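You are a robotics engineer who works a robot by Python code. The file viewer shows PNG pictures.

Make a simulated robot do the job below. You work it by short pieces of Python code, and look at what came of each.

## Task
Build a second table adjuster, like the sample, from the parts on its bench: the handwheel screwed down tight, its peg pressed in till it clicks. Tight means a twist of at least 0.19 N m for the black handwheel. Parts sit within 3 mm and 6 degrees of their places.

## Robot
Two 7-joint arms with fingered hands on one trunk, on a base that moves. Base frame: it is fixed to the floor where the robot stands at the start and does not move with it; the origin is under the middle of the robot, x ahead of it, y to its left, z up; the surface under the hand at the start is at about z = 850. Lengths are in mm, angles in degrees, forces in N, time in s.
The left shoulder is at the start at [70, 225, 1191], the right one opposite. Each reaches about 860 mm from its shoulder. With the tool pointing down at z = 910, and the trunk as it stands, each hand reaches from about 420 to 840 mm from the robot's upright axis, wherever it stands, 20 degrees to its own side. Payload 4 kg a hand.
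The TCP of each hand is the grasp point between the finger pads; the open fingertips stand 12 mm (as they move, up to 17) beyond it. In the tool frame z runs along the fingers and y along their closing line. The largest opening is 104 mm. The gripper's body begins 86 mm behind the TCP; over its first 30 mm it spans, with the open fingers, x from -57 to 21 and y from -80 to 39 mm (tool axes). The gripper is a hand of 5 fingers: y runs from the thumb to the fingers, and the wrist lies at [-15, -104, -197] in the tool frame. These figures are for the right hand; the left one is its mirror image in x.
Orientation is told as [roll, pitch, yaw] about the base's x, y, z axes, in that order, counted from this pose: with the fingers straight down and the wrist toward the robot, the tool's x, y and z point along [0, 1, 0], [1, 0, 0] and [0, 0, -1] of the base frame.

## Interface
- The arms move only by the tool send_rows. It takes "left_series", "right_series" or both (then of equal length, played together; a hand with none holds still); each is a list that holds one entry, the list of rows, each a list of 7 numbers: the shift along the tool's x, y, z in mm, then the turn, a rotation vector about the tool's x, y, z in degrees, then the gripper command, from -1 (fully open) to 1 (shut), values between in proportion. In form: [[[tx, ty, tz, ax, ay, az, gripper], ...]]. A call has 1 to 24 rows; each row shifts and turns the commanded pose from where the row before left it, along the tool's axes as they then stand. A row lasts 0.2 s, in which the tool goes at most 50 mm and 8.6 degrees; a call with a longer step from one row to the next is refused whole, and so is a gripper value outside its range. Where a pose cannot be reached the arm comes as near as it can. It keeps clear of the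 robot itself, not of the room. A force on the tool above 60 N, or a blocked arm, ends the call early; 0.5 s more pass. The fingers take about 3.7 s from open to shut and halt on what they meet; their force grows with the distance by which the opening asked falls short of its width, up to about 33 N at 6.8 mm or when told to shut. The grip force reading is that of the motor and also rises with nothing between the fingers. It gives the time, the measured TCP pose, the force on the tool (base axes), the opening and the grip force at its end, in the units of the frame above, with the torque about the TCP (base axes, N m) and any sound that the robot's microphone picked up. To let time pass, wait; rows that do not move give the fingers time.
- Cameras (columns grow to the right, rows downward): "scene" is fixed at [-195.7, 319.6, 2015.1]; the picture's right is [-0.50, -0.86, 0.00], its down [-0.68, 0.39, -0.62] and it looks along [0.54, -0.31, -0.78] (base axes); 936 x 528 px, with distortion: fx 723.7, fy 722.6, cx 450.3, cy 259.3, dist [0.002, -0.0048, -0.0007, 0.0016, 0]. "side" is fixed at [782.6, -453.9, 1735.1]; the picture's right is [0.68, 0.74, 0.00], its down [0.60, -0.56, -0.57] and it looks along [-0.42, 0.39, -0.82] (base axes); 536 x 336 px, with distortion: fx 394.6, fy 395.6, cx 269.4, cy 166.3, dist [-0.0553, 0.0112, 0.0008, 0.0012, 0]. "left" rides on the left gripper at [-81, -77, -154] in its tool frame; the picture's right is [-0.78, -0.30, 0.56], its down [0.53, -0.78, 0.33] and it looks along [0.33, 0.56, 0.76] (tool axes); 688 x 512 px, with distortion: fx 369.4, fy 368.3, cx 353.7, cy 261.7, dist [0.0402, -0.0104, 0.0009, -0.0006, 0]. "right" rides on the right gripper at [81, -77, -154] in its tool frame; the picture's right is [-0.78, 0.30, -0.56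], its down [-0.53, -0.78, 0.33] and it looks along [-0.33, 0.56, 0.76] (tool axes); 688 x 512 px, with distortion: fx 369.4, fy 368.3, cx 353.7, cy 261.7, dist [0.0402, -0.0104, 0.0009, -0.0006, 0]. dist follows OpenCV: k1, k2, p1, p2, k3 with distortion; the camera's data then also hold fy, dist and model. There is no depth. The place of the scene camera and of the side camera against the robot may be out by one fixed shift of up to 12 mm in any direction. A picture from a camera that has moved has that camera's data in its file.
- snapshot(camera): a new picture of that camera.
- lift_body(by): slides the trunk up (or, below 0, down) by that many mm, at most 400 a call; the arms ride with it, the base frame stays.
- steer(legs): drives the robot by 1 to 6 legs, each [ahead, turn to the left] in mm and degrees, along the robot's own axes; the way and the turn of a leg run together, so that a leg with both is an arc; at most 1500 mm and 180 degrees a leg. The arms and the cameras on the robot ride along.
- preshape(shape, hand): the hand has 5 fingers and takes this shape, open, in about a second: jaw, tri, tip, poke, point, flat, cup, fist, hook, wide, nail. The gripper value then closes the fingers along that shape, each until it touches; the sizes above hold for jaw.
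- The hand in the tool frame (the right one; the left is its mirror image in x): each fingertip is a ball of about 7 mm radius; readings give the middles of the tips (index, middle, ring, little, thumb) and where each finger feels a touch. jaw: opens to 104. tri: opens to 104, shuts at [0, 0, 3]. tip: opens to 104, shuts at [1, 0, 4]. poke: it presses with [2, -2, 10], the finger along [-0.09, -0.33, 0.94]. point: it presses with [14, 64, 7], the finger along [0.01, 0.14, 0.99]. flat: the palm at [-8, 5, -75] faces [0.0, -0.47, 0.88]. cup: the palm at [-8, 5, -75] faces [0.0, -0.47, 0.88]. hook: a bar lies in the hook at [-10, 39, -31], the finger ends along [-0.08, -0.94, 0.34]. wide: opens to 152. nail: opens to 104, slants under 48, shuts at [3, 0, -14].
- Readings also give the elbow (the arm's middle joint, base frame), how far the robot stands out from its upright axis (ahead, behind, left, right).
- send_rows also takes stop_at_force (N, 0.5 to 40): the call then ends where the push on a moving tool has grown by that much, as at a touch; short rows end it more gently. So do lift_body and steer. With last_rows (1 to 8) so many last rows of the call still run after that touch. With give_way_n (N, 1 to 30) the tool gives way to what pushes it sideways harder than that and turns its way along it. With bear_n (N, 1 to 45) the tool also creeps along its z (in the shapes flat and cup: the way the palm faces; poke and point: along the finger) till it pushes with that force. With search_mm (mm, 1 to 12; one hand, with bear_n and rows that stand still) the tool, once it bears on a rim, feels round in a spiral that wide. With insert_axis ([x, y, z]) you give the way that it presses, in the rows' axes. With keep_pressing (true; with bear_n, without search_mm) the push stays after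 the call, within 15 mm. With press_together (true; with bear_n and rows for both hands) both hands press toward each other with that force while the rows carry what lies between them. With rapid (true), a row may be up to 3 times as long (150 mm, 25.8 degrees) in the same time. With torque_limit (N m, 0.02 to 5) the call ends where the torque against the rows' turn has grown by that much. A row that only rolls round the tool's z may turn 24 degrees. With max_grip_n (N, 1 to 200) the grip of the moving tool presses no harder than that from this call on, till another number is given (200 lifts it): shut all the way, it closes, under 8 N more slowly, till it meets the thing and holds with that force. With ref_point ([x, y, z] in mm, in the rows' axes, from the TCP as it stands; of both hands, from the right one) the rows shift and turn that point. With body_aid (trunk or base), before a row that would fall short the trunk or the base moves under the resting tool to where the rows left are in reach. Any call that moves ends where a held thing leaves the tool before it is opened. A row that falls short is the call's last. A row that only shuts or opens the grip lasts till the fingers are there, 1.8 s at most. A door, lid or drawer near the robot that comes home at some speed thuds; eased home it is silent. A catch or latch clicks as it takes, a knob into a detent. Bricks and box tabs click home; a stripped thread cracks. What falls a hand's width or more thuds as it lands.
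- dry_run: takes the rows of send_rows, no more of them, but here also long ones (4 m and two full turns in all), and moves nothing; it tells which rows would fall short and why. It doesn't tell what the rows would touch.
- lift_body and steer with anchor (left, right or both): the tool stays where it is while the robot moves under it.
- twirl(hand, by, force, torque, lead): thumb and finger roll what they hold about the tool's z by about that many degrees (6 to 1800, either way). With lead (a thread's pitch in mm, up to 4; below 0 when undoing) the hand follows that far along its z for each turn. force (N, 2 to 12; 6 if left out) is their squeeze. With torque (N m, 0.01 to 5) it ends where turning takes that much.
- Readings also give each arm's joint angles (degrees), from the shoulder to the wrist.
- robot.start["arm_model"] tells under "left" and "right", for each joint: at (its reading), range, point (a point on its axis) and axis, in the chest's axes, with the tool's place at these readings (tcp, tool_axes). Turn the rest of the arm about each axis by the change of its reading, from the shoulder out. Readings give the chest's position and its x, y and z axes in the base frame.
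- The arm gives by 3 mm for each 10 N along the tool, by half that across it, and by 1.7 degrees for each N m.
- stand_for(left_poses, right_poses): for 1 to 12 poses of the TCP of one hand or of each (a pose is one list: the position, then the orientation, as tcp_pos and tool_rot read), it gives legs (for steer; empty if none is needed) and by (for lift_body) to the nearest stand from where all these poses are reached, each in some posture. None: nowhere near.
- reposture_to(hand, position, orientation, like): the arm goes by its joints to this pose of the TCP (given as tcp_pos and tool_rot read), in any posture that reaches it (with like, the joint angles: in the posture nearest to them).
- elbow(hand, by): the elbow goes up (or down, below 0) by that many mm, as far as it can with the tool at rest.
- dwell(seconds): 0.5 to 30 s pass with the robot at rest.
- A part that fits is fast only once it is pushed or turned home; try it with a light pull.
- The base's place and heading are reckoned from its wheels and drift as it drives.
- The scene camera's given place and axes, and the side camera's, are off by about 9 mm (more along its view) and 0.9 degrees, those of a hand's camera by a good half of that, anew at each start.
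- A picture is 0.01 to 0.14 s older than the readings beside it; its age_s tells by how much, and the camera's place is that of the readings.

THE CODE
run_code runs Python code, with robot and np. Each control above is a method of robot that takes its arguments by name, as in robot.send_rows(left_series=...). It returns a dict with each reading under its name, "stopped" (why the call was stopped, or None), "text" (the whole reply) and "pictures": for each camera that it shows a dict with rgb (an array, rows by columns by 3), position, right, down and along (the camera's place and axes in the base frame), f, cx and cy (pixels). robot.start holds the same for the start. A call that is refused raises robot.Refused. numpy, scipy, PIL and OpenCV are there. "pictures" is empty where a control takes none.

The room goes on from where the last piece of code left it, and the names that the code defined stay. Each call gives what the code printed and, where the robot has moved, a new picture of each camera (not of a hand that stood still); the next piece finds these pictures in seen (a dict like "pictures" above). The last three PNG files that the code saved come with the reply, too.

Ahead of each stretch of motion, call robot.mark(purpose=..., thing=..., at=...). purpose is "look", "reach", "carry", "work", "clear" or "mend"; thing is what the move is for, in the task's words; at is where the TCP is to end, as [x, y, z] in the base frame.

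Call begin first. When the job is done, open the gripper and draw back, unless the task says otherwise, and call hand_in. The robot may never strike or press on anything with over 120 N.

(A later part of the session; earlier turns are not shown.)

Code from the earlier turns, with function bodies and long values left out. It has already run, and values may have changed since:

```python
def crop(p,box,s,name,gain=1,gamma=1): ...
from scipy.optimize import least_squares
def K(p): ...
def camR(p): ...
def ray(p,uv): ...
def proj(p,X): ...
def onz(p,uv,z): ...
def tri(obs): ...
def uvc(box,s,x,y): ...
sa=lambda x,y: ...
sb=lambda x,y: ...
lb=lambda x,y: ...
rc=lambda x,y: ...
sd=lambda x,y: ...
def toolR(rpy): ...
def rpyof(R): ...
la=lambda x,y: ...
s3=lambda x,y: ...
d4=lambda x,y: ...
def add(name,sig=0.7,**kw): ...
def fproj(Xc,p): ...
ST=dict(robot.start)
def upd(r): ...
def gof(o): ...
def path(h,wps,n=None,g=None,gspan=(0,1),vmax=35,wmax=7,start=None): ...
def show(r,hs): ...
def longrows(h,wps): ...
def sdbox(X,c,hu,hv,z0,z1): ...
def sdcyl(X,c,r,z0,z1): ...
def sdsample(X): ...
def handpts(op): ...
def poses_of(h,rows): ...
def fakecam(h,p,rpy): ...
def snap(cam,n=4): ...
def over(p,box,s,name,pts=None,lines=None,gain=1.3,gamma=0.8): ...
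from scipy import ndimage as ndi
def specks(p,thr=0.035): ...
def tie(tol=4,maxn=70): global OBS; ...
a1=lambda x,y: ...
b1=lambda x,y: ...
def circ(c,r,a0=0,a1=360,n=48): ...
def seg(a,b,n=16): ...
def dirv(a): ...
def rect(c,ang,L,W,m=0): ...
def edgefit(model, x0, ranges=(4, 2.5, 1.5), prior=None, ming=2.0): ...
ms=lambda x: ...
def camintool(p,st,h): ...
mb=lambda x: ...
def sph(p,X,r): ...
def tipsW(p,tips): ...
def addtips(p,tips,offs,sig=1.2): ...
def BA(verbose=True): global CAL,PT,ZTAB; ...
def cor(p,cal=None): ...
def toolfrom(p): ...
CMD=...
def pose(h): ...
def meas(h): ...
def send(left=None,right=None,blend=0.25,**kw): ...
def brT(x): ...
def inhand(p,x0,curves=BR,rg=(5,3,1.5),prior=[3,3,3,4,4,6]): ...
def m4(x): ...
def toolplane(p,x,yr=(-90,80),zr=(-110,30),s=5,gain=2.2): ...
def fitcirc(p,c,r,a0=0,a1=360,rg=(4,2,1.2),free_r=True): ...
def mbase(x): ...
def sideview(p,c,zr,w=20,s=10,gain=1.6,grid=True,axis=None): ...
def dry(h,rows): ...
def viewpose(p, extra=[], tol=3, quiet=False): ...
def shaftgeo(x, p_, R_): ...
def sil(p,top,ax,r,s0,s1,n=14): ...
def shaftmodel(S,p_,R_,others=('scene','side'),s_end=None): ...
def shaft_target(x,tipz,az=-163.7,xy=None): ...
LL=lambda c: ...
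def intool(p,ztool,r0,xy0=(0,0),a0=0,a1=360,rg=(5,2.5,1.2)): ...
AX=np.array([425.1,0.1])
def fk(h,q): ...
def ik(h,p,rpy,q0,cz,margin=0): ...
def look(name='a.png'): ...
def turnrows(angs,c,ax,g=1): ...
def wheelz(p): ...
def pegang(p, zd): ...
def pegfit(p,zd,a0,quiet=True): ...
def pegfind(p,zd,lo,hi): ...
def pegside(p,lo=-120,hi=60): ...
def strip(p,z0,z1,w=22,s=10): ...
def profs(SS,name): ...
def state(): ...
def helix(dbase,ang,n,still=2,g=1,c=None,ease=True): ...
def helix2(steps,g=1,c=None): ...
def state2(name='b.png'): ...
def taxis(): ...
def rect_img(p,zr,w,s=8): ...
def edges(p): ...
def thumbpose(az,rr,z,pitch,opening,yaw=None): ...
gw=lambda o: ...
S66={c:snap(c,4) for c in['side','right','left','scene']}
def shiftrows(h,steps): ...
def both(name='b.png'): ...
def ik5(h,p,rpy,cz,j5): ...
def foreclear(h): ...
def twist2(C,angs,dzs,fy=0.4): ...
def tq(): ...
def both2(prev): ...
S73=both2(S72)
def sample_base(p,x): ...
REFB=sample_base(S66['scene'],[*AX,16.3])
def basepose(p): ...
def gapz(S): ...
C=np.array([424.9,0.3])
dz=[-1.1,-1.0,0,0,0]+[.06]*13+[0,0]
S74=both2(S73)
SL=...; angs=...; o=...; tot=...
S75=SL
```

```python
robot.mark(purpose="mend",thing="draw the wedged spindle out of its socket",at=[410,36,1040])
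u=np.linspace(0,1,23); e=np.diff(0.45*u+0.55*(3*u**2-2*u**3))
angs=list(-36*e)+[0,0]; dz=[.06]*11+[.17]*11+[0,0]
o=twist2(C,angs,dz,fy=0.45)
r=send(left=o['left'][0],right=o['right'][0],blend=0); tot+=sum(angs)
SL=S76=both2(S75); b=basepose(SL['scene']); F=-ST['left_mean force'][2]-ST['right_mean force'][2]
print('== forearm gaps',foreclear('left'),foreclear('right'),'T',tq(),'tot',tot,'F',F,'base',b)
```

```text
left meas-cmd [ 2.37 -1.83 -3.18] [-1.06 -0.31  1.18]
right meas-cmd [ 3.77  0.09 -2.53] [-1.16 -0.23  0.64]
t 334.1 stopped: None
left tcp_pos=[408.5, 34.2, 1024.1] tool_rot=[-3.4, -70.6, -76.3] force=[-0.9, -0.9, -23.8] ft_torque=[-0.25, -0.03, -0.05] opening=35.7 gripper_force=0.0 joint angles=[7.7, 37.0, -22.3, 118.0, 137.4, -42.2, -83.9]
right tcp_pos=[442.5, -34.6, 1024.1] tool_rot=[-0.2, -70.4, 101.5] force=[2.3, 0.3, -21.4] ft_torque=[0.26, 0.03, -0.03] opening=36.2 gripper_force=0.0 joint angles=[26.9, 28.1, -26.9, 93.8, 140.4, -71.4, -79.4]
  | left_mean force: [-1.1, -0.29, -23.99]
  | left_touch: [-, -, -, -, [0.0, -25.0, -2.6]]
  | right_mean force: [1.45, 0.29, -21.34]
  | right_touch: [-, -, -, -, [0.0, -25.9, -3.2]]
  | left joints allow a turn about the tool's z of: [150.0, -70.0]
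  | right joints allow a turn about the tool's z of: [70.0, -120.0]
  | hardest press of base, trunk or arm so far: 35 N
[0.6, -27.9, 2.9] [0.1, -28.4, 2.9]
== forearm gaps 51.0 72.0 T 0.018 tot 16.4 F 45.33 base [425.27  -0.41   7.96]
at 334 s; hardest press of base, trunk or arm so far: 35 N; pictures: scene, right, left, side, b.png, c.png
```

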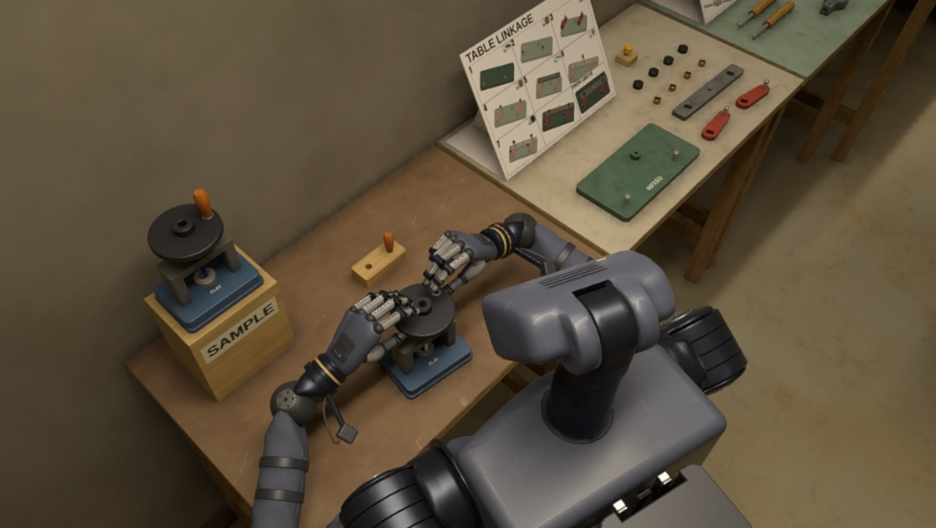

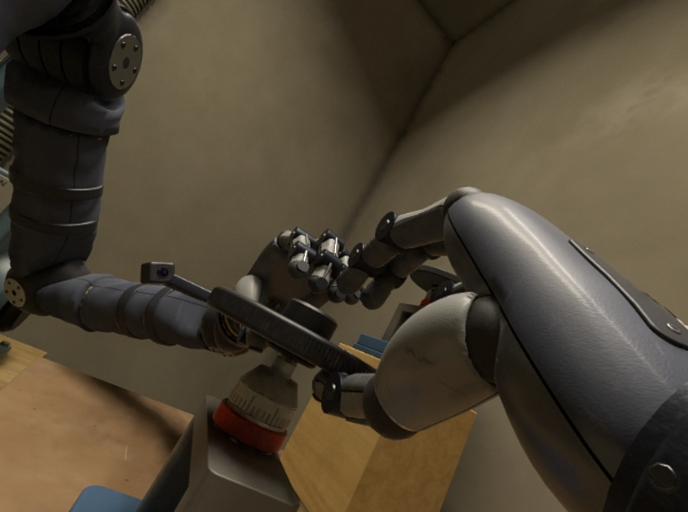

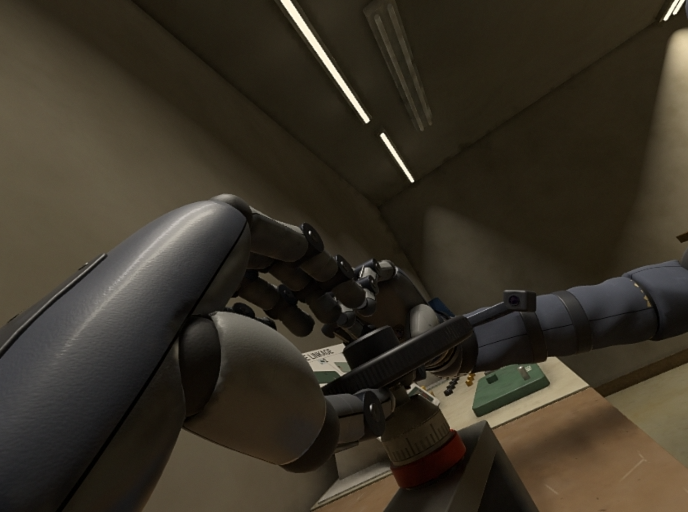

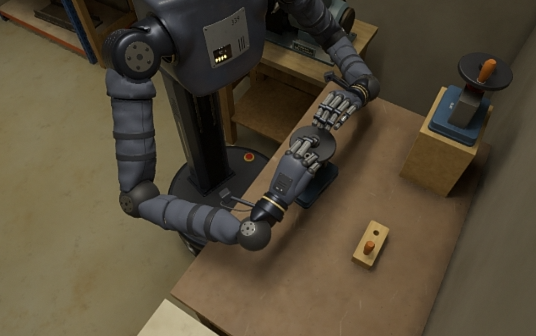

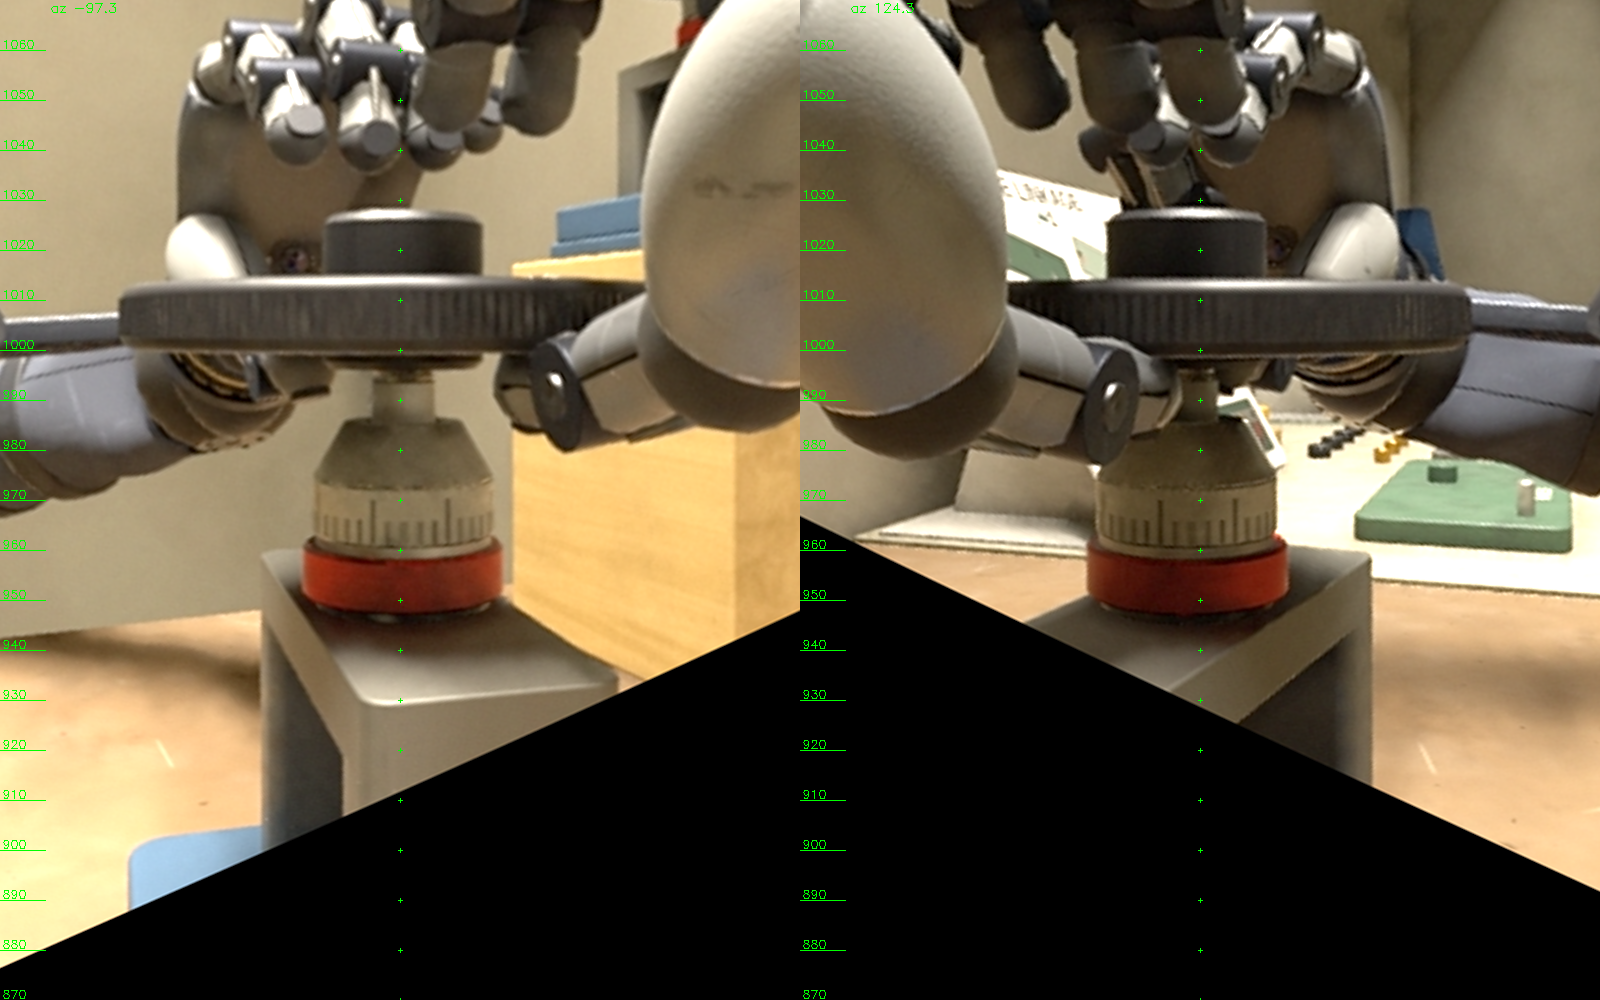

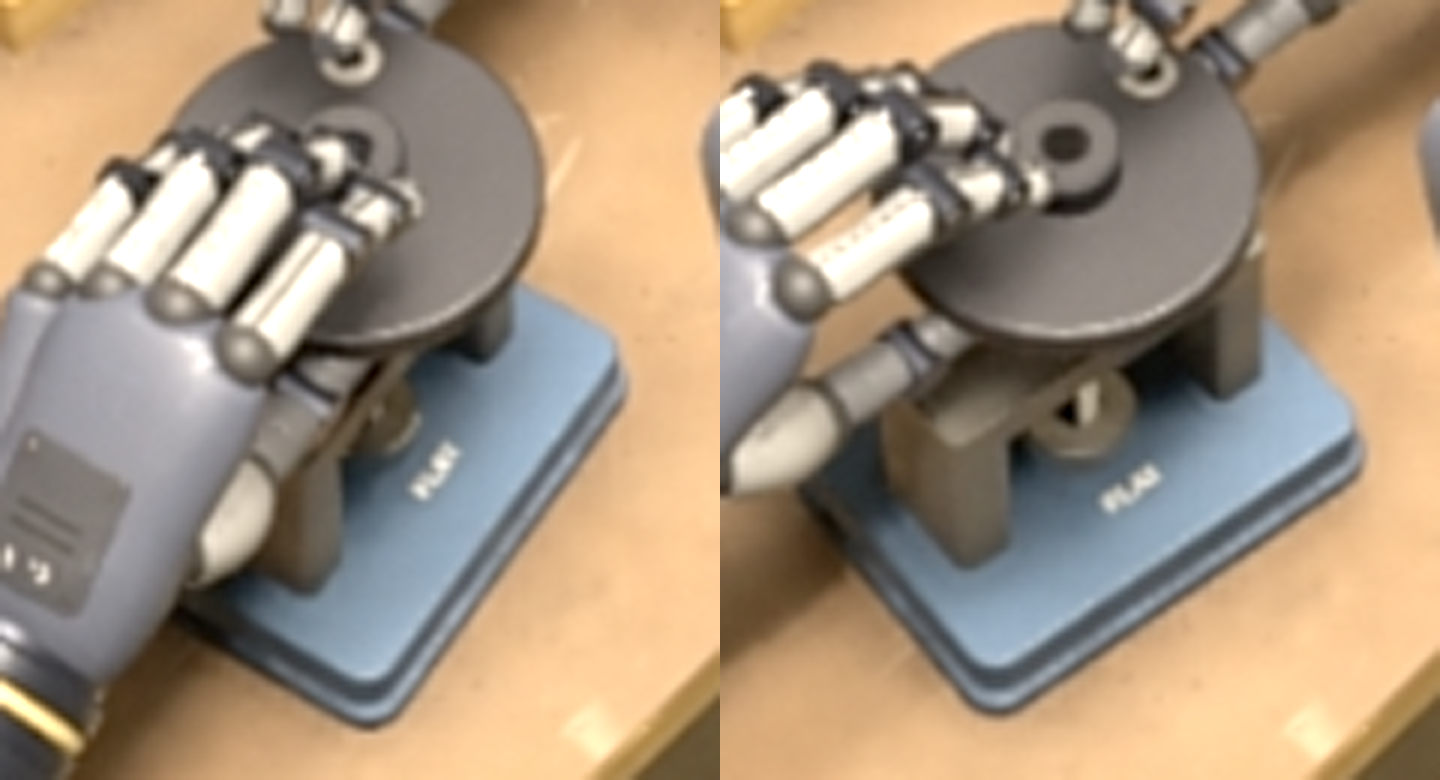

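```python
robot.mark(purpose="mend",thing="draw the wedged spindle out of its socket",at=[404,31,1040])
def rise(S):
    s=8;A=rect_img(S['right'],(940,1070),60,s)
    red=(A[...,0]-A[...,1])[:,(60-6)*s:(60+6)*s].mean(1); zt=1070-95-ndi.gaussian_filter1d(red,4,order=1)[95*s:].argmax()/s
    g=A.mean(2)[:,(60-4)*s:(60+4)*s].mean(1); gg=ndi.gaussian_filter1d(g,3); thr=.5*gg[int((1070-zt-33)*s)]+.5*gg[:int((1070-zt-38)*s)].min()
    k=int((1070-zt-33)*s)
    while gg[k]>thr or gg[k-24:k].max()>thr*1.3: k-=1
    return round(zt,1),round(1070-k/s-zt-26,1)
print(rise(S76))
C=np.array([424.9,0.2]); b=basepose(SL['scene'])
for it in range(5):
    Fl,Fr=-ST['left_mean force'][2],-ST['right_mean force'][2]; F=Fl+Fr
    feed=1.45 if F>47.4 else 1.7+min(2,(47.4-F)*.25)
    turn=float(np.clip(16.3-b[2],-5,5)) if (it<3 and abs(16.3-b[2])>1.5) else 0
    dzs={'left':[(feed+(Fr-Fl)*.1)/22]*22+[0,0],'right':[(feed+(Fl-Fr)*.1)/22]*22+[0,0]}
    o=twist2(C,[turn/22]*22+[0,0],dzs,fy=0.45)
    r=upd(robot.send_rows(left_series=[o['left'][0]],right_series=[o['right'][0]])); tot+=turn
    SL=both2(S76); b=basepose(SL['scene']); F=-ST['left_mean force'][2]-ST['right_mean force'][2]
    print('==',r['clock'],r['stopped'],'feed',round(feed,1),ST['left_mean force'],ST['right_mean force'],'F',round(F,1),'base',b,'rise',rise(SL),'gaps',foreclear('left'),[l for l in r['text'].split('\n') if 'leant' in l or 'sound' in l or 'heard' in l])
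    if F<35 or r['stopped']: break
S77=SL
```

```text
(np.float64(958.0), np.float64(9.6))
[-0.3, -28.7, 3.5] [0.0, -30.3, 3.0]
== 339.2 None feed 2.2 [0.73, -1.52, -23.01] [-1.08, 1.01, -21.99] F 45.0 base [425.01   0.09   9.23] rise (np.float64(958.4), np.float64(12.8)) gaps 53.0 []
[1.0, -28.8, 2.9] [-0.3, -28.9, 3.3]
== 344.2 None feed 2.3 [1.35, -1.49, -23.87] [-1.28, 1.38, -22.46] F 46.3 base [425.44   0.57  13.6 ] rise (np.float64(959.0), np.float64(12.1)) gaps 55.0 []
[-0.7, -30.6, 2.8] [-0.3, -30.1, 2.5]
== 349.2 None feed 2.0 [1.33, -1.57, -23.43] [-1.2, 1.49, -23.46] F 46.9 base [426.41   1.14  17.54] rise (np.float64(958.6), np.float64(14.5)) gaps 57.0 []
[-0.7, -30.6, 2.8] [-1.4, -29.9, 3.0]
== 354.1 None feed 1.8 [-0.39, 0.49, -24.47] [-0.38, 0.25, -23.51] F 48.0 base [426.07   1.23  18.2 ] rise (np.float64(958.8), np.float64(16.6)) gaps 57.0 []
[1.1, -31.6, 1.9] [-1.4, -29.9, 3.0]
== 359.4 None feed 1.4 [-0.65, 1.15, -24.31] [0.66, -0.57, -22.52] F 46.8 base [426.06   1.38  18.36] rise (np.float64(957.6), np.float64(18.0)) gaps 59.0 []
at 359 s; hardest press of base, trunk or arm so far: 35 N; pictures: scene, right, left, side, b.png, c.png
```

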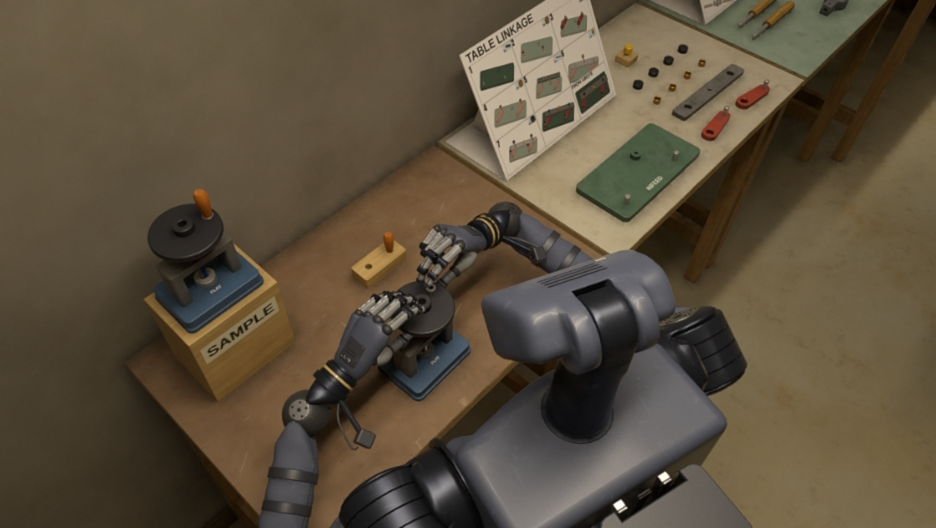

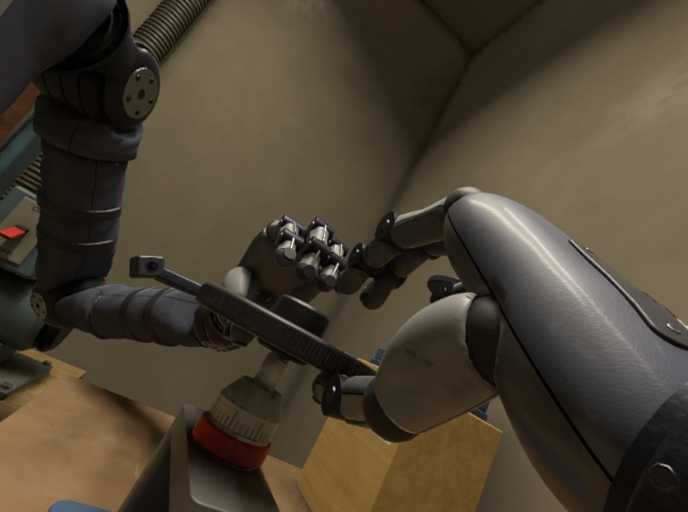

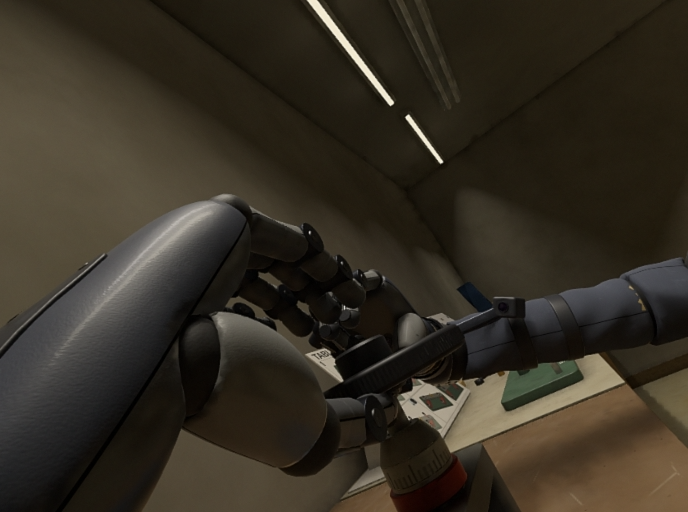

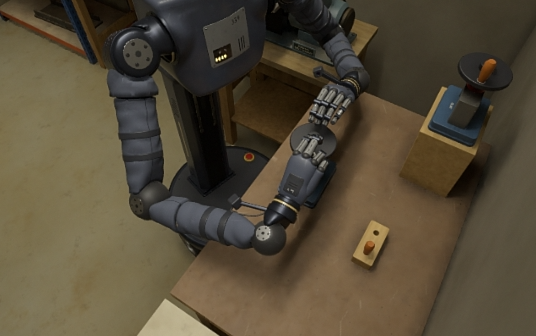

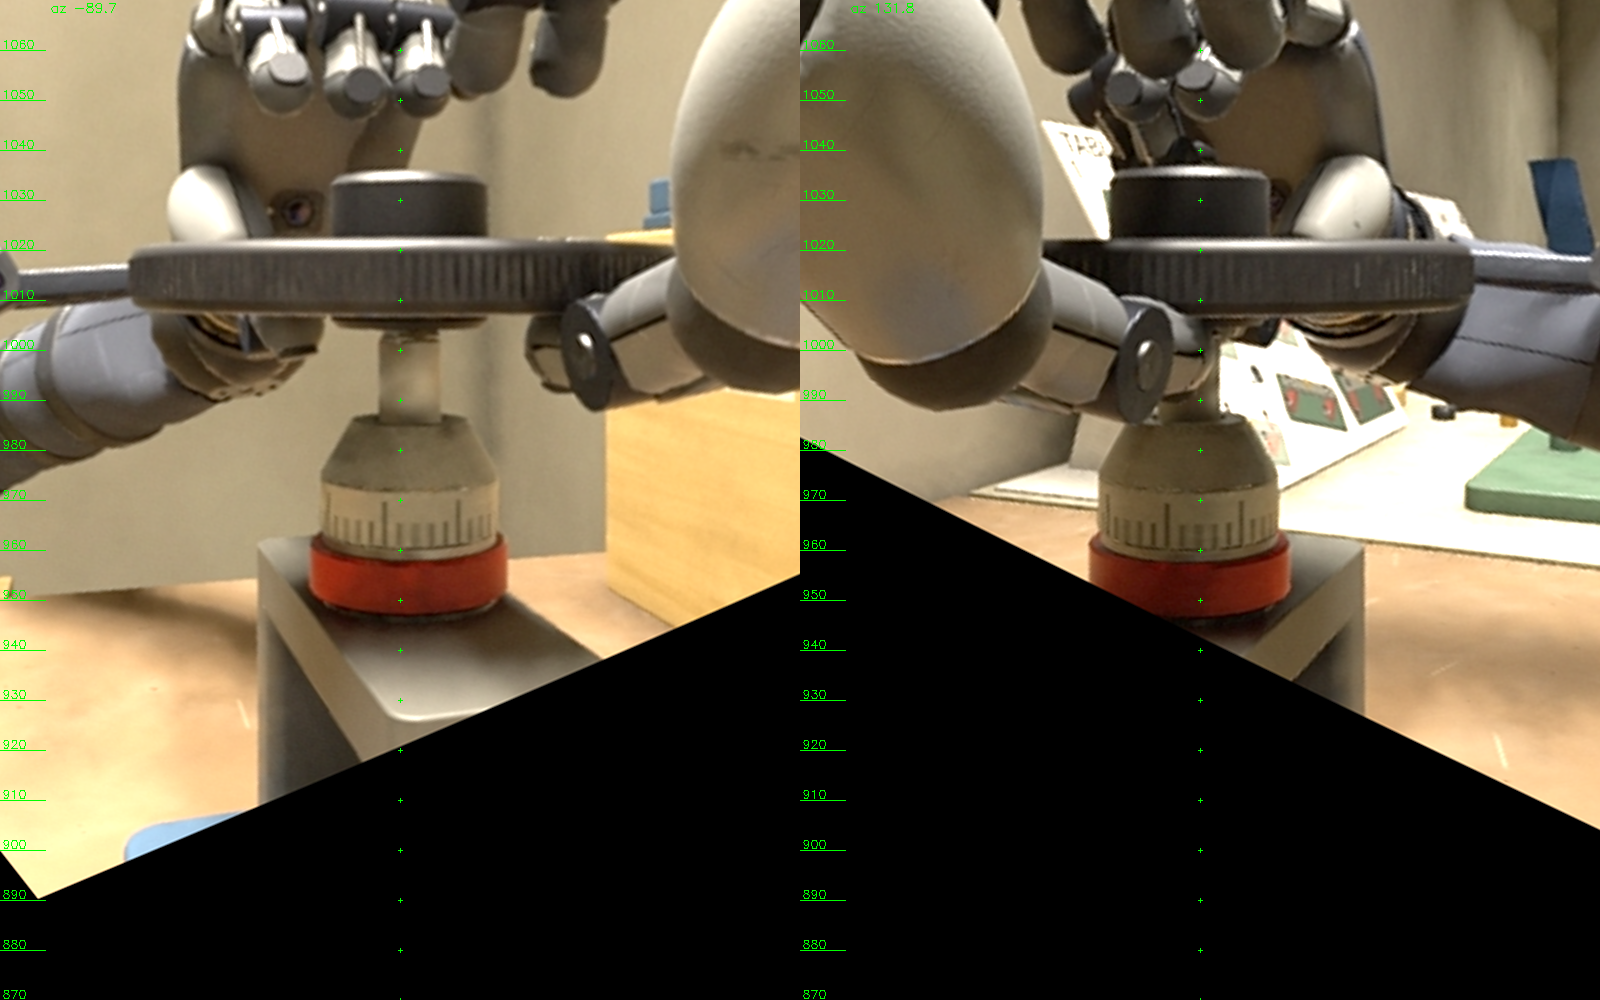

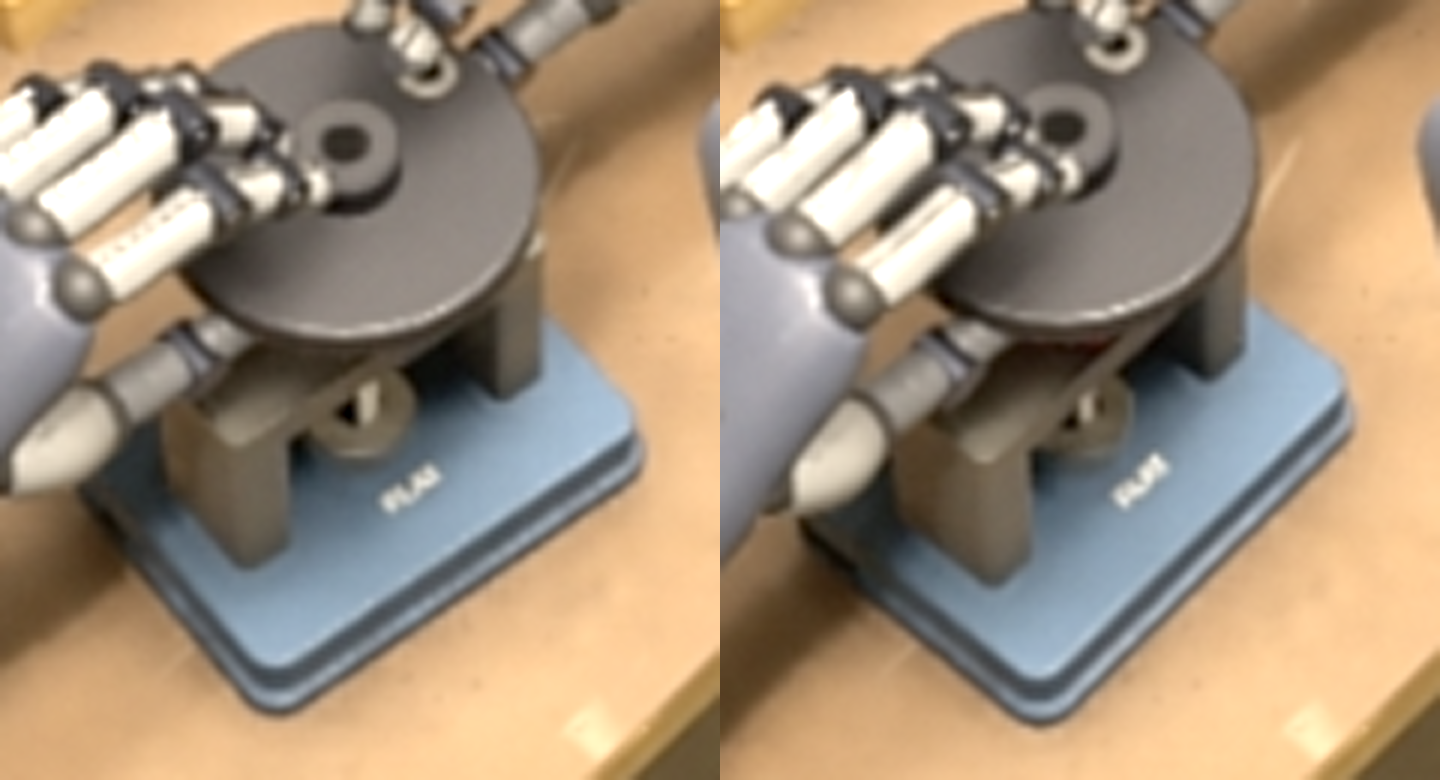

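```python
robot.mark(purpose="mend",thing="draw the wedged spindle out of its socket",at=[400,29,1044])
for it in range(6):
    Fl,Fr=-ST['left_mean force'][2],-ST['right_mean force'][2]; F=Fl+Fr
    feed=1.4 if F>47.4 else 1.6+min(2,(47.4-F)*.25)
    dzs={'left':[(feed+(Fr-Fl)*.1)/22]*22+[0,0],'right':[(feed+(Fl-Fr)*.1)/22]*22+[0,0]}
    o=twist2(C,[0]*24,dzs)
    r=upd(robot.send_rows(left_series=[o['left'][0]],right_series=[o['right'][0]]))
    SL=both2(S77); b=basepose(SL['scene']); F=-ST['left_force'][2]-ST['right_force'][2]
    print('==',r['clock'],r['stopped'],'feed',round(feed,1),ST['left_mean force'],ST['right_mean force'],'F',round(F,1),'base',b,'rise',rise(SL),'gaps',foreclear('left'))
    if F<35 or r['stopped']: break
S78=SL; show(r,['left','right'])
```

```text
[1.1, -31.6, 1.9] [0.2, -31.8, 2.7]
== 364.3 None feed 1.7 [-0.96, 1.57, -22.74] [1.39, -2.04, -22.73] F 44.3 base [426.08   0.82  18.22] rise (np.float64(957.6), np.float64(20.5)) gaps 60.0
[1.1, -31.6, 1.9] [-1.0, -30.3, 3.0]
== 369.4 None feed 2.1 [-1.36, 2.02, -24.15] [1.36, -1.99, -23.3] F 46.0 base [426.54   1.05  18.77] rise (np.float64(958.0), np.float64(23.4)) gaps 61.0
[1.1, -31.6, 1.9] [-1.0, -30.3, 3.0]
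== 374.3 None feed 1.4 [-2.56, 4.19, -23.63] [2.69, -3.61, -23.01] F 46.1 base [426.81   0.79  19.62] rise (np.float64(958.0), np.float64(25.2)) gaps 62.0
[1.1, -31.6, 1.9] [-1.0, -30.3, 3.0]
== 379.5 None feed 1.8 [-3.21, 4.03, -24.15] [2.96, -4.11, -22.06] F 45.3 base [427.34   1.14  19.57] rise (np.float64(957.8), np.float64(27.8)) gaps 63.0
[-0.6, -26.0, 3.8] [-0.8, -26.0, 2.3]
== 384.6 None feed 1.9 [0.3, 0.42, -2.11] [0.23, 0.08, -2.51] F 4.7 base [427.28   1.19  19.57] rise (np.float64(957.6), np.float64(42.2)) gaps 66.0
t 384.6 stopped: None
left tcp_pos=[396.6, 26.0, 1051.5] tool_rot=[-2.0, -70.4, -71.8] force=[-0.7, 0.3, -2.6] ft_torque=[-0.02, -0.01, -0.04] opening=36.2 gripper_force=0.0 joint angles=[6.2, 39.4, -23.0, 126.4, 132.5, -30.8, -79.9]
right tcp_pos=[447.2, -24.9, 1050.8] tool_rot=[0.4, -69.9, 106.9] force=[0.6, 0.8, -2.1] ft_torque=[0.06, 0.03, -0.01] opening=36.6 gripper_force=0.0 joint angles=[33.9, 25.6, -29.5, 89.1, 141.7, -75.7, -75.8]
  | left_mean force: [0.3, 0.42, -2.11]
  | left_touch: [-, -, -, -, [0.5, -21.1, -1.5]]
  | right_mean force: [0.23, 0.08, -2.51]
  | right_touch: [-, -, -, -, [1.1, -21.2, -5.3]]
  | left joints allow a turn about the tool's z of: [200.0, -50.0]
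  | right joints allow a turn about the tool's z of: [80.0, -110.0]
  | hardest press of base, trunk or arm so far: 35 N
at 385 s; hardest press of base, trunk or arm so far: 35 N; pictures: scene, right, left, side, b.png, c.png
```

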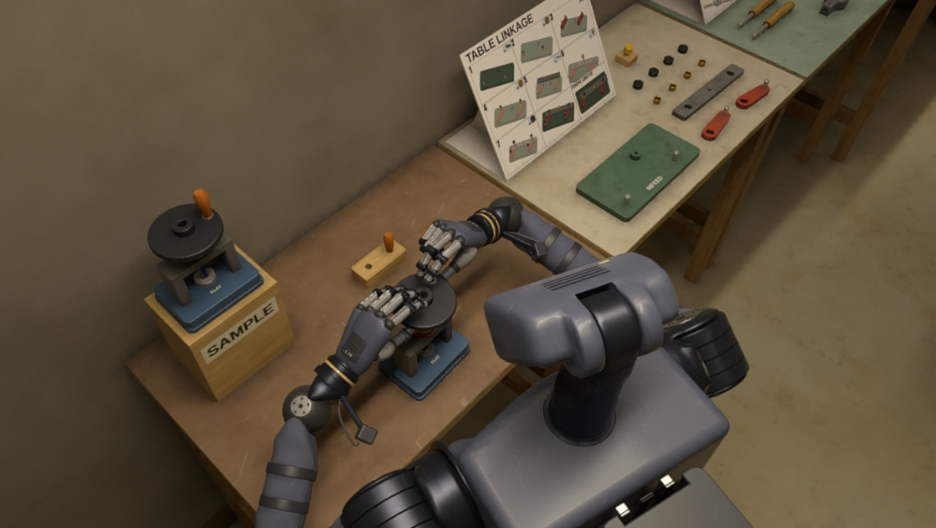

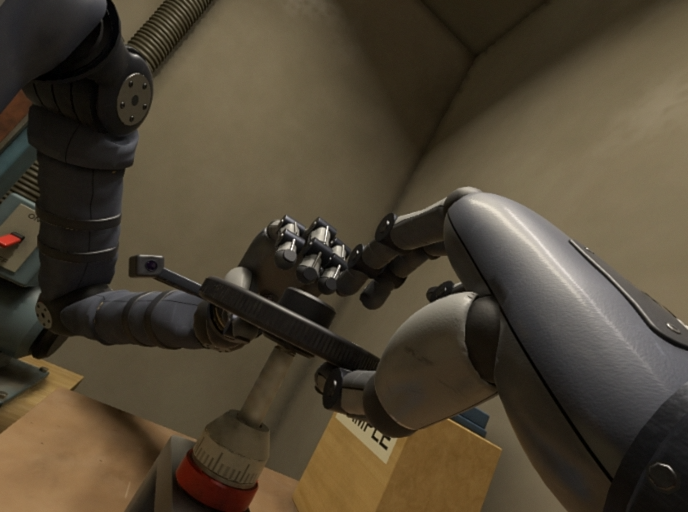

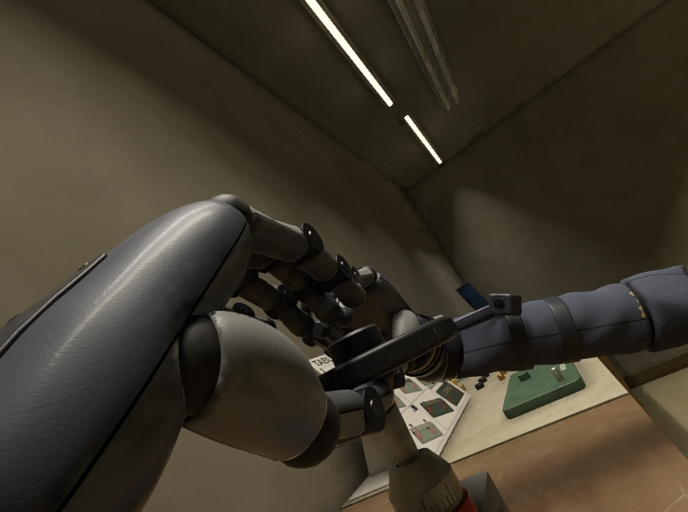

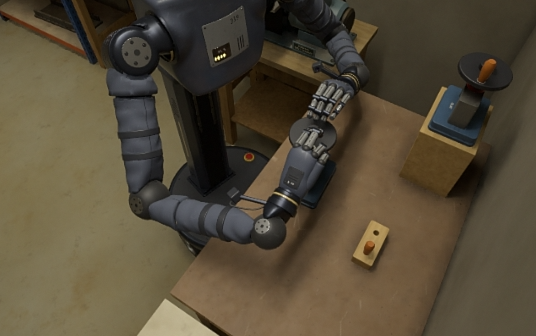

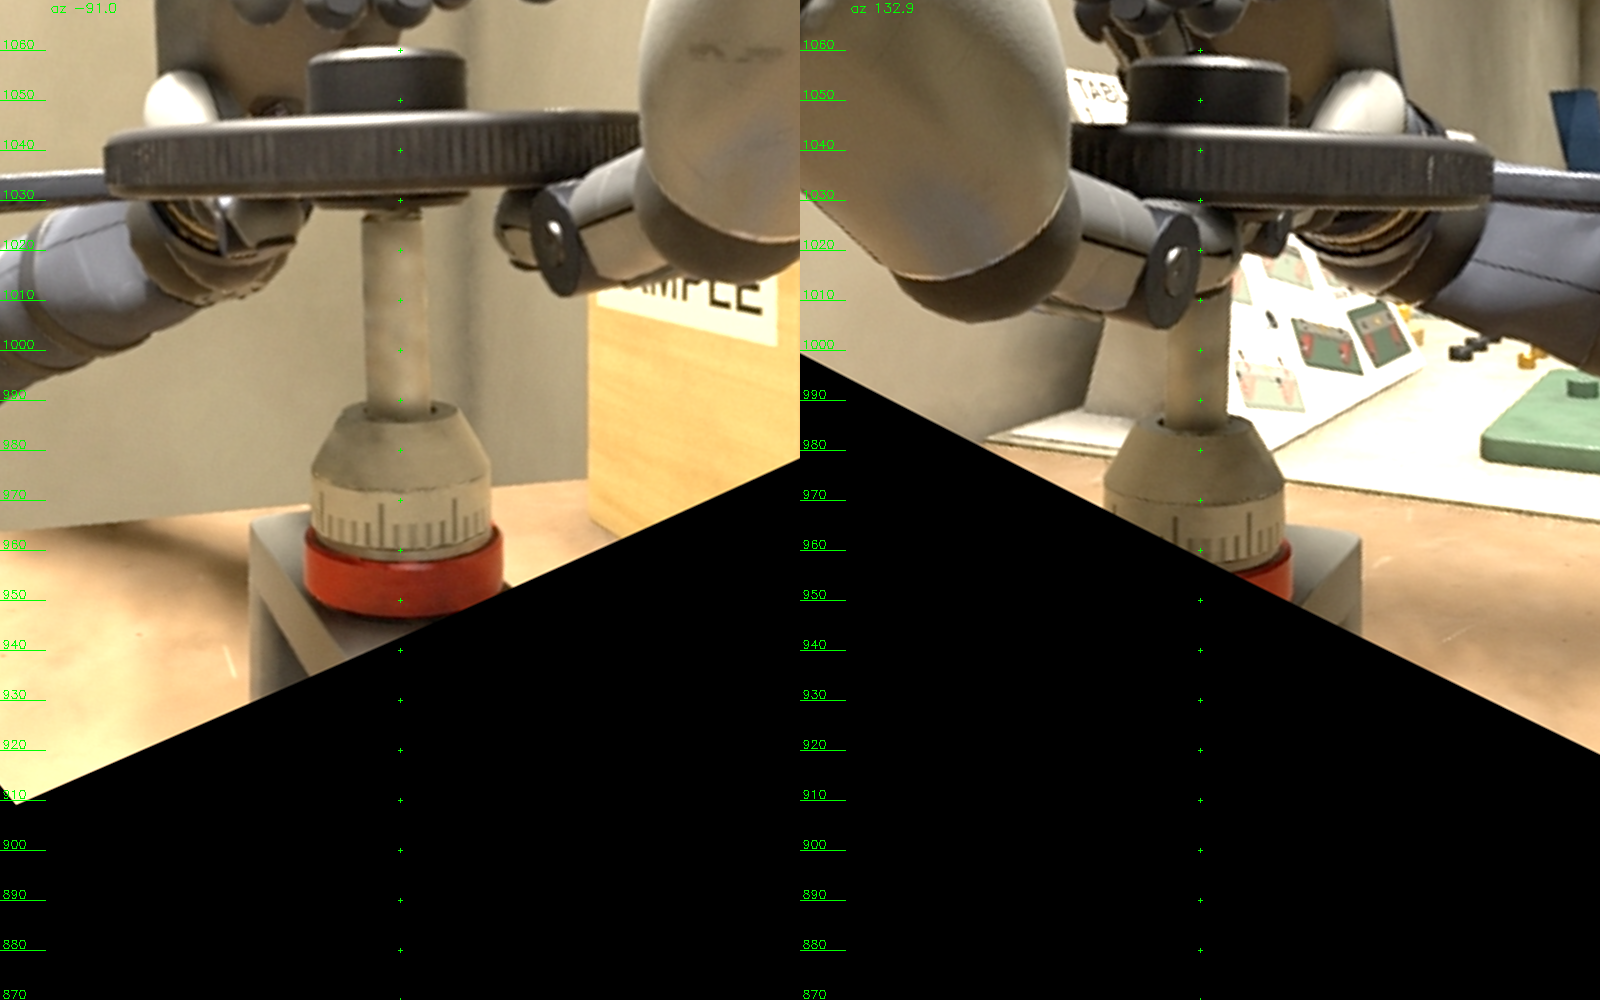

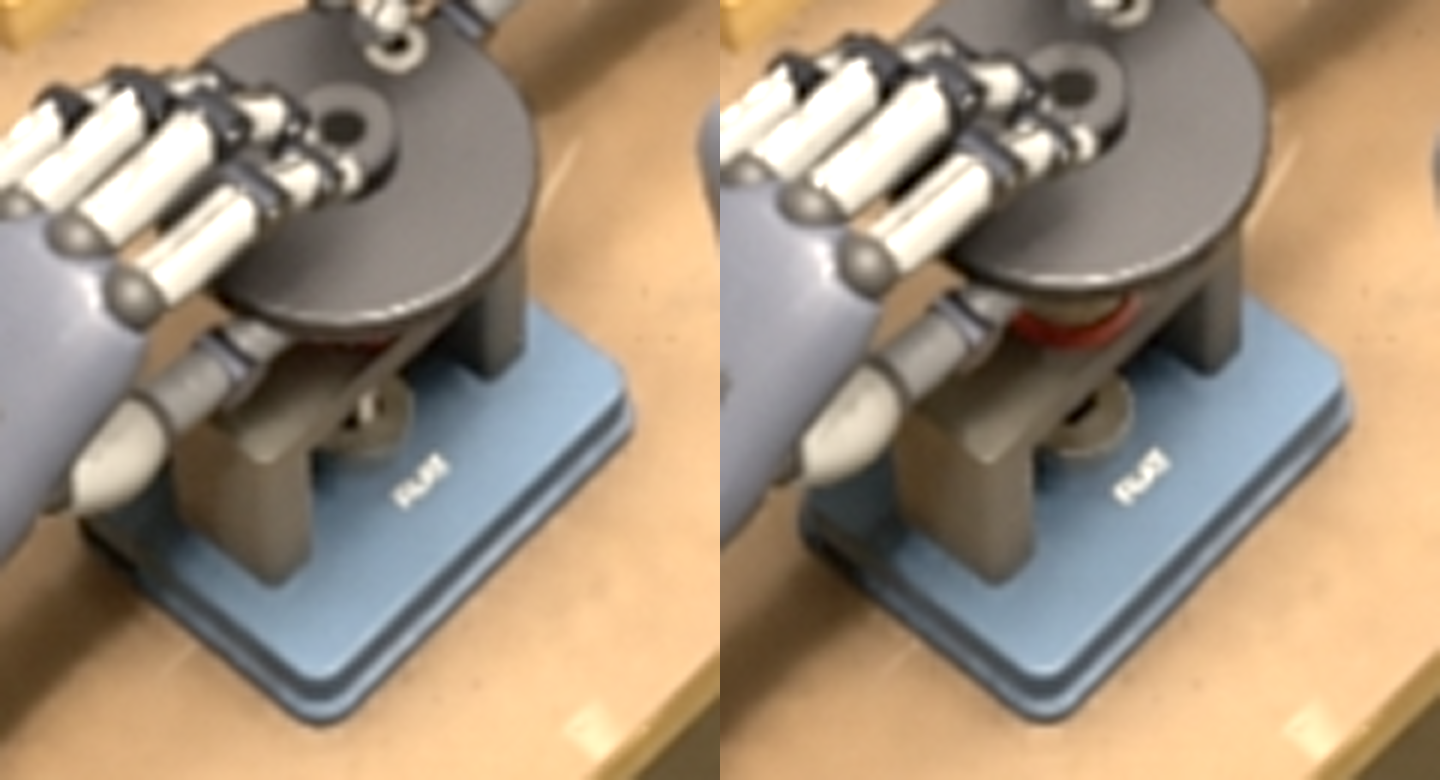

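```python
robot.mark(purpose="mend",thing="stand the spindle on its socket",at=[400,26,1033])
for h in('left','right'): p,R=toolfrom(S78[h]); CMD[h]=(p,rpyof(R))
prof=[(.8,1),(1.4,2.5),(1.2,3.3),(.5,3),(0,2.4),(0,2),(0,2),(0,1.5),(0,.8)]
st_=[[a,.1*a,-b] for a,b in prof]
r=send(left=shiftrows('left',st_),right=shiftrows('right',st_),blend=0); print('forearm gaps',foreclear('left'),foreclear('right'))
S79=both2(S78); print(rise(S79))
```

```text
left meas-cmd [ 0.07 -2.69  2.9 ] [-0.18  0.05  0.07]
right meas-cmd [ 1.26 -0.35 -0.57] [-0.11  0.04  0.02]
t 386.7 stopped: None
left tcp_pos=[400.5, 25.9, 1033.0] tool_rot=[-1.9, -70.3, -72.0] force=[-0.1, -0.8, 0.3] ft_torque=[-0.01, -0.01, 0.01] opening=36.5 gripper_force=0.0 joint angles=[5.1, 38.1, -23.3, 123.8, 133.8, -32.8, -83.5]
right tcp_pos=[451.1, -25.5, 1032.7] tool_rot=[0.4, -69.9, 106.9] force=[0.2, 0.4, 0.4] ft_torque=[0.03, -0.05, -0.04] opening=35.8 gripper_force=0.0 joint angles=[33.3, 24.6, -29.7, 86.2, 141.0, -77.7, -78.1]
  | left joints allow a turn about the tool's z of: [200.0, -60.0]
  | right joints allow a turn about the tool's z of: [80.0, -110.0]
  | hardest press of base, trunk or arm so far: 35 N
forearm gaps 56.0 73.0
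[-0.6, -26.0, 3.8] [0.3, -24.6, 2.9]
(np.float64(958.9), np.float64(28.6))
at 387 s; hardest press of base, trunk or arm so far: 35 N; pictures: scene, right, left, side, b.png, c.png
```

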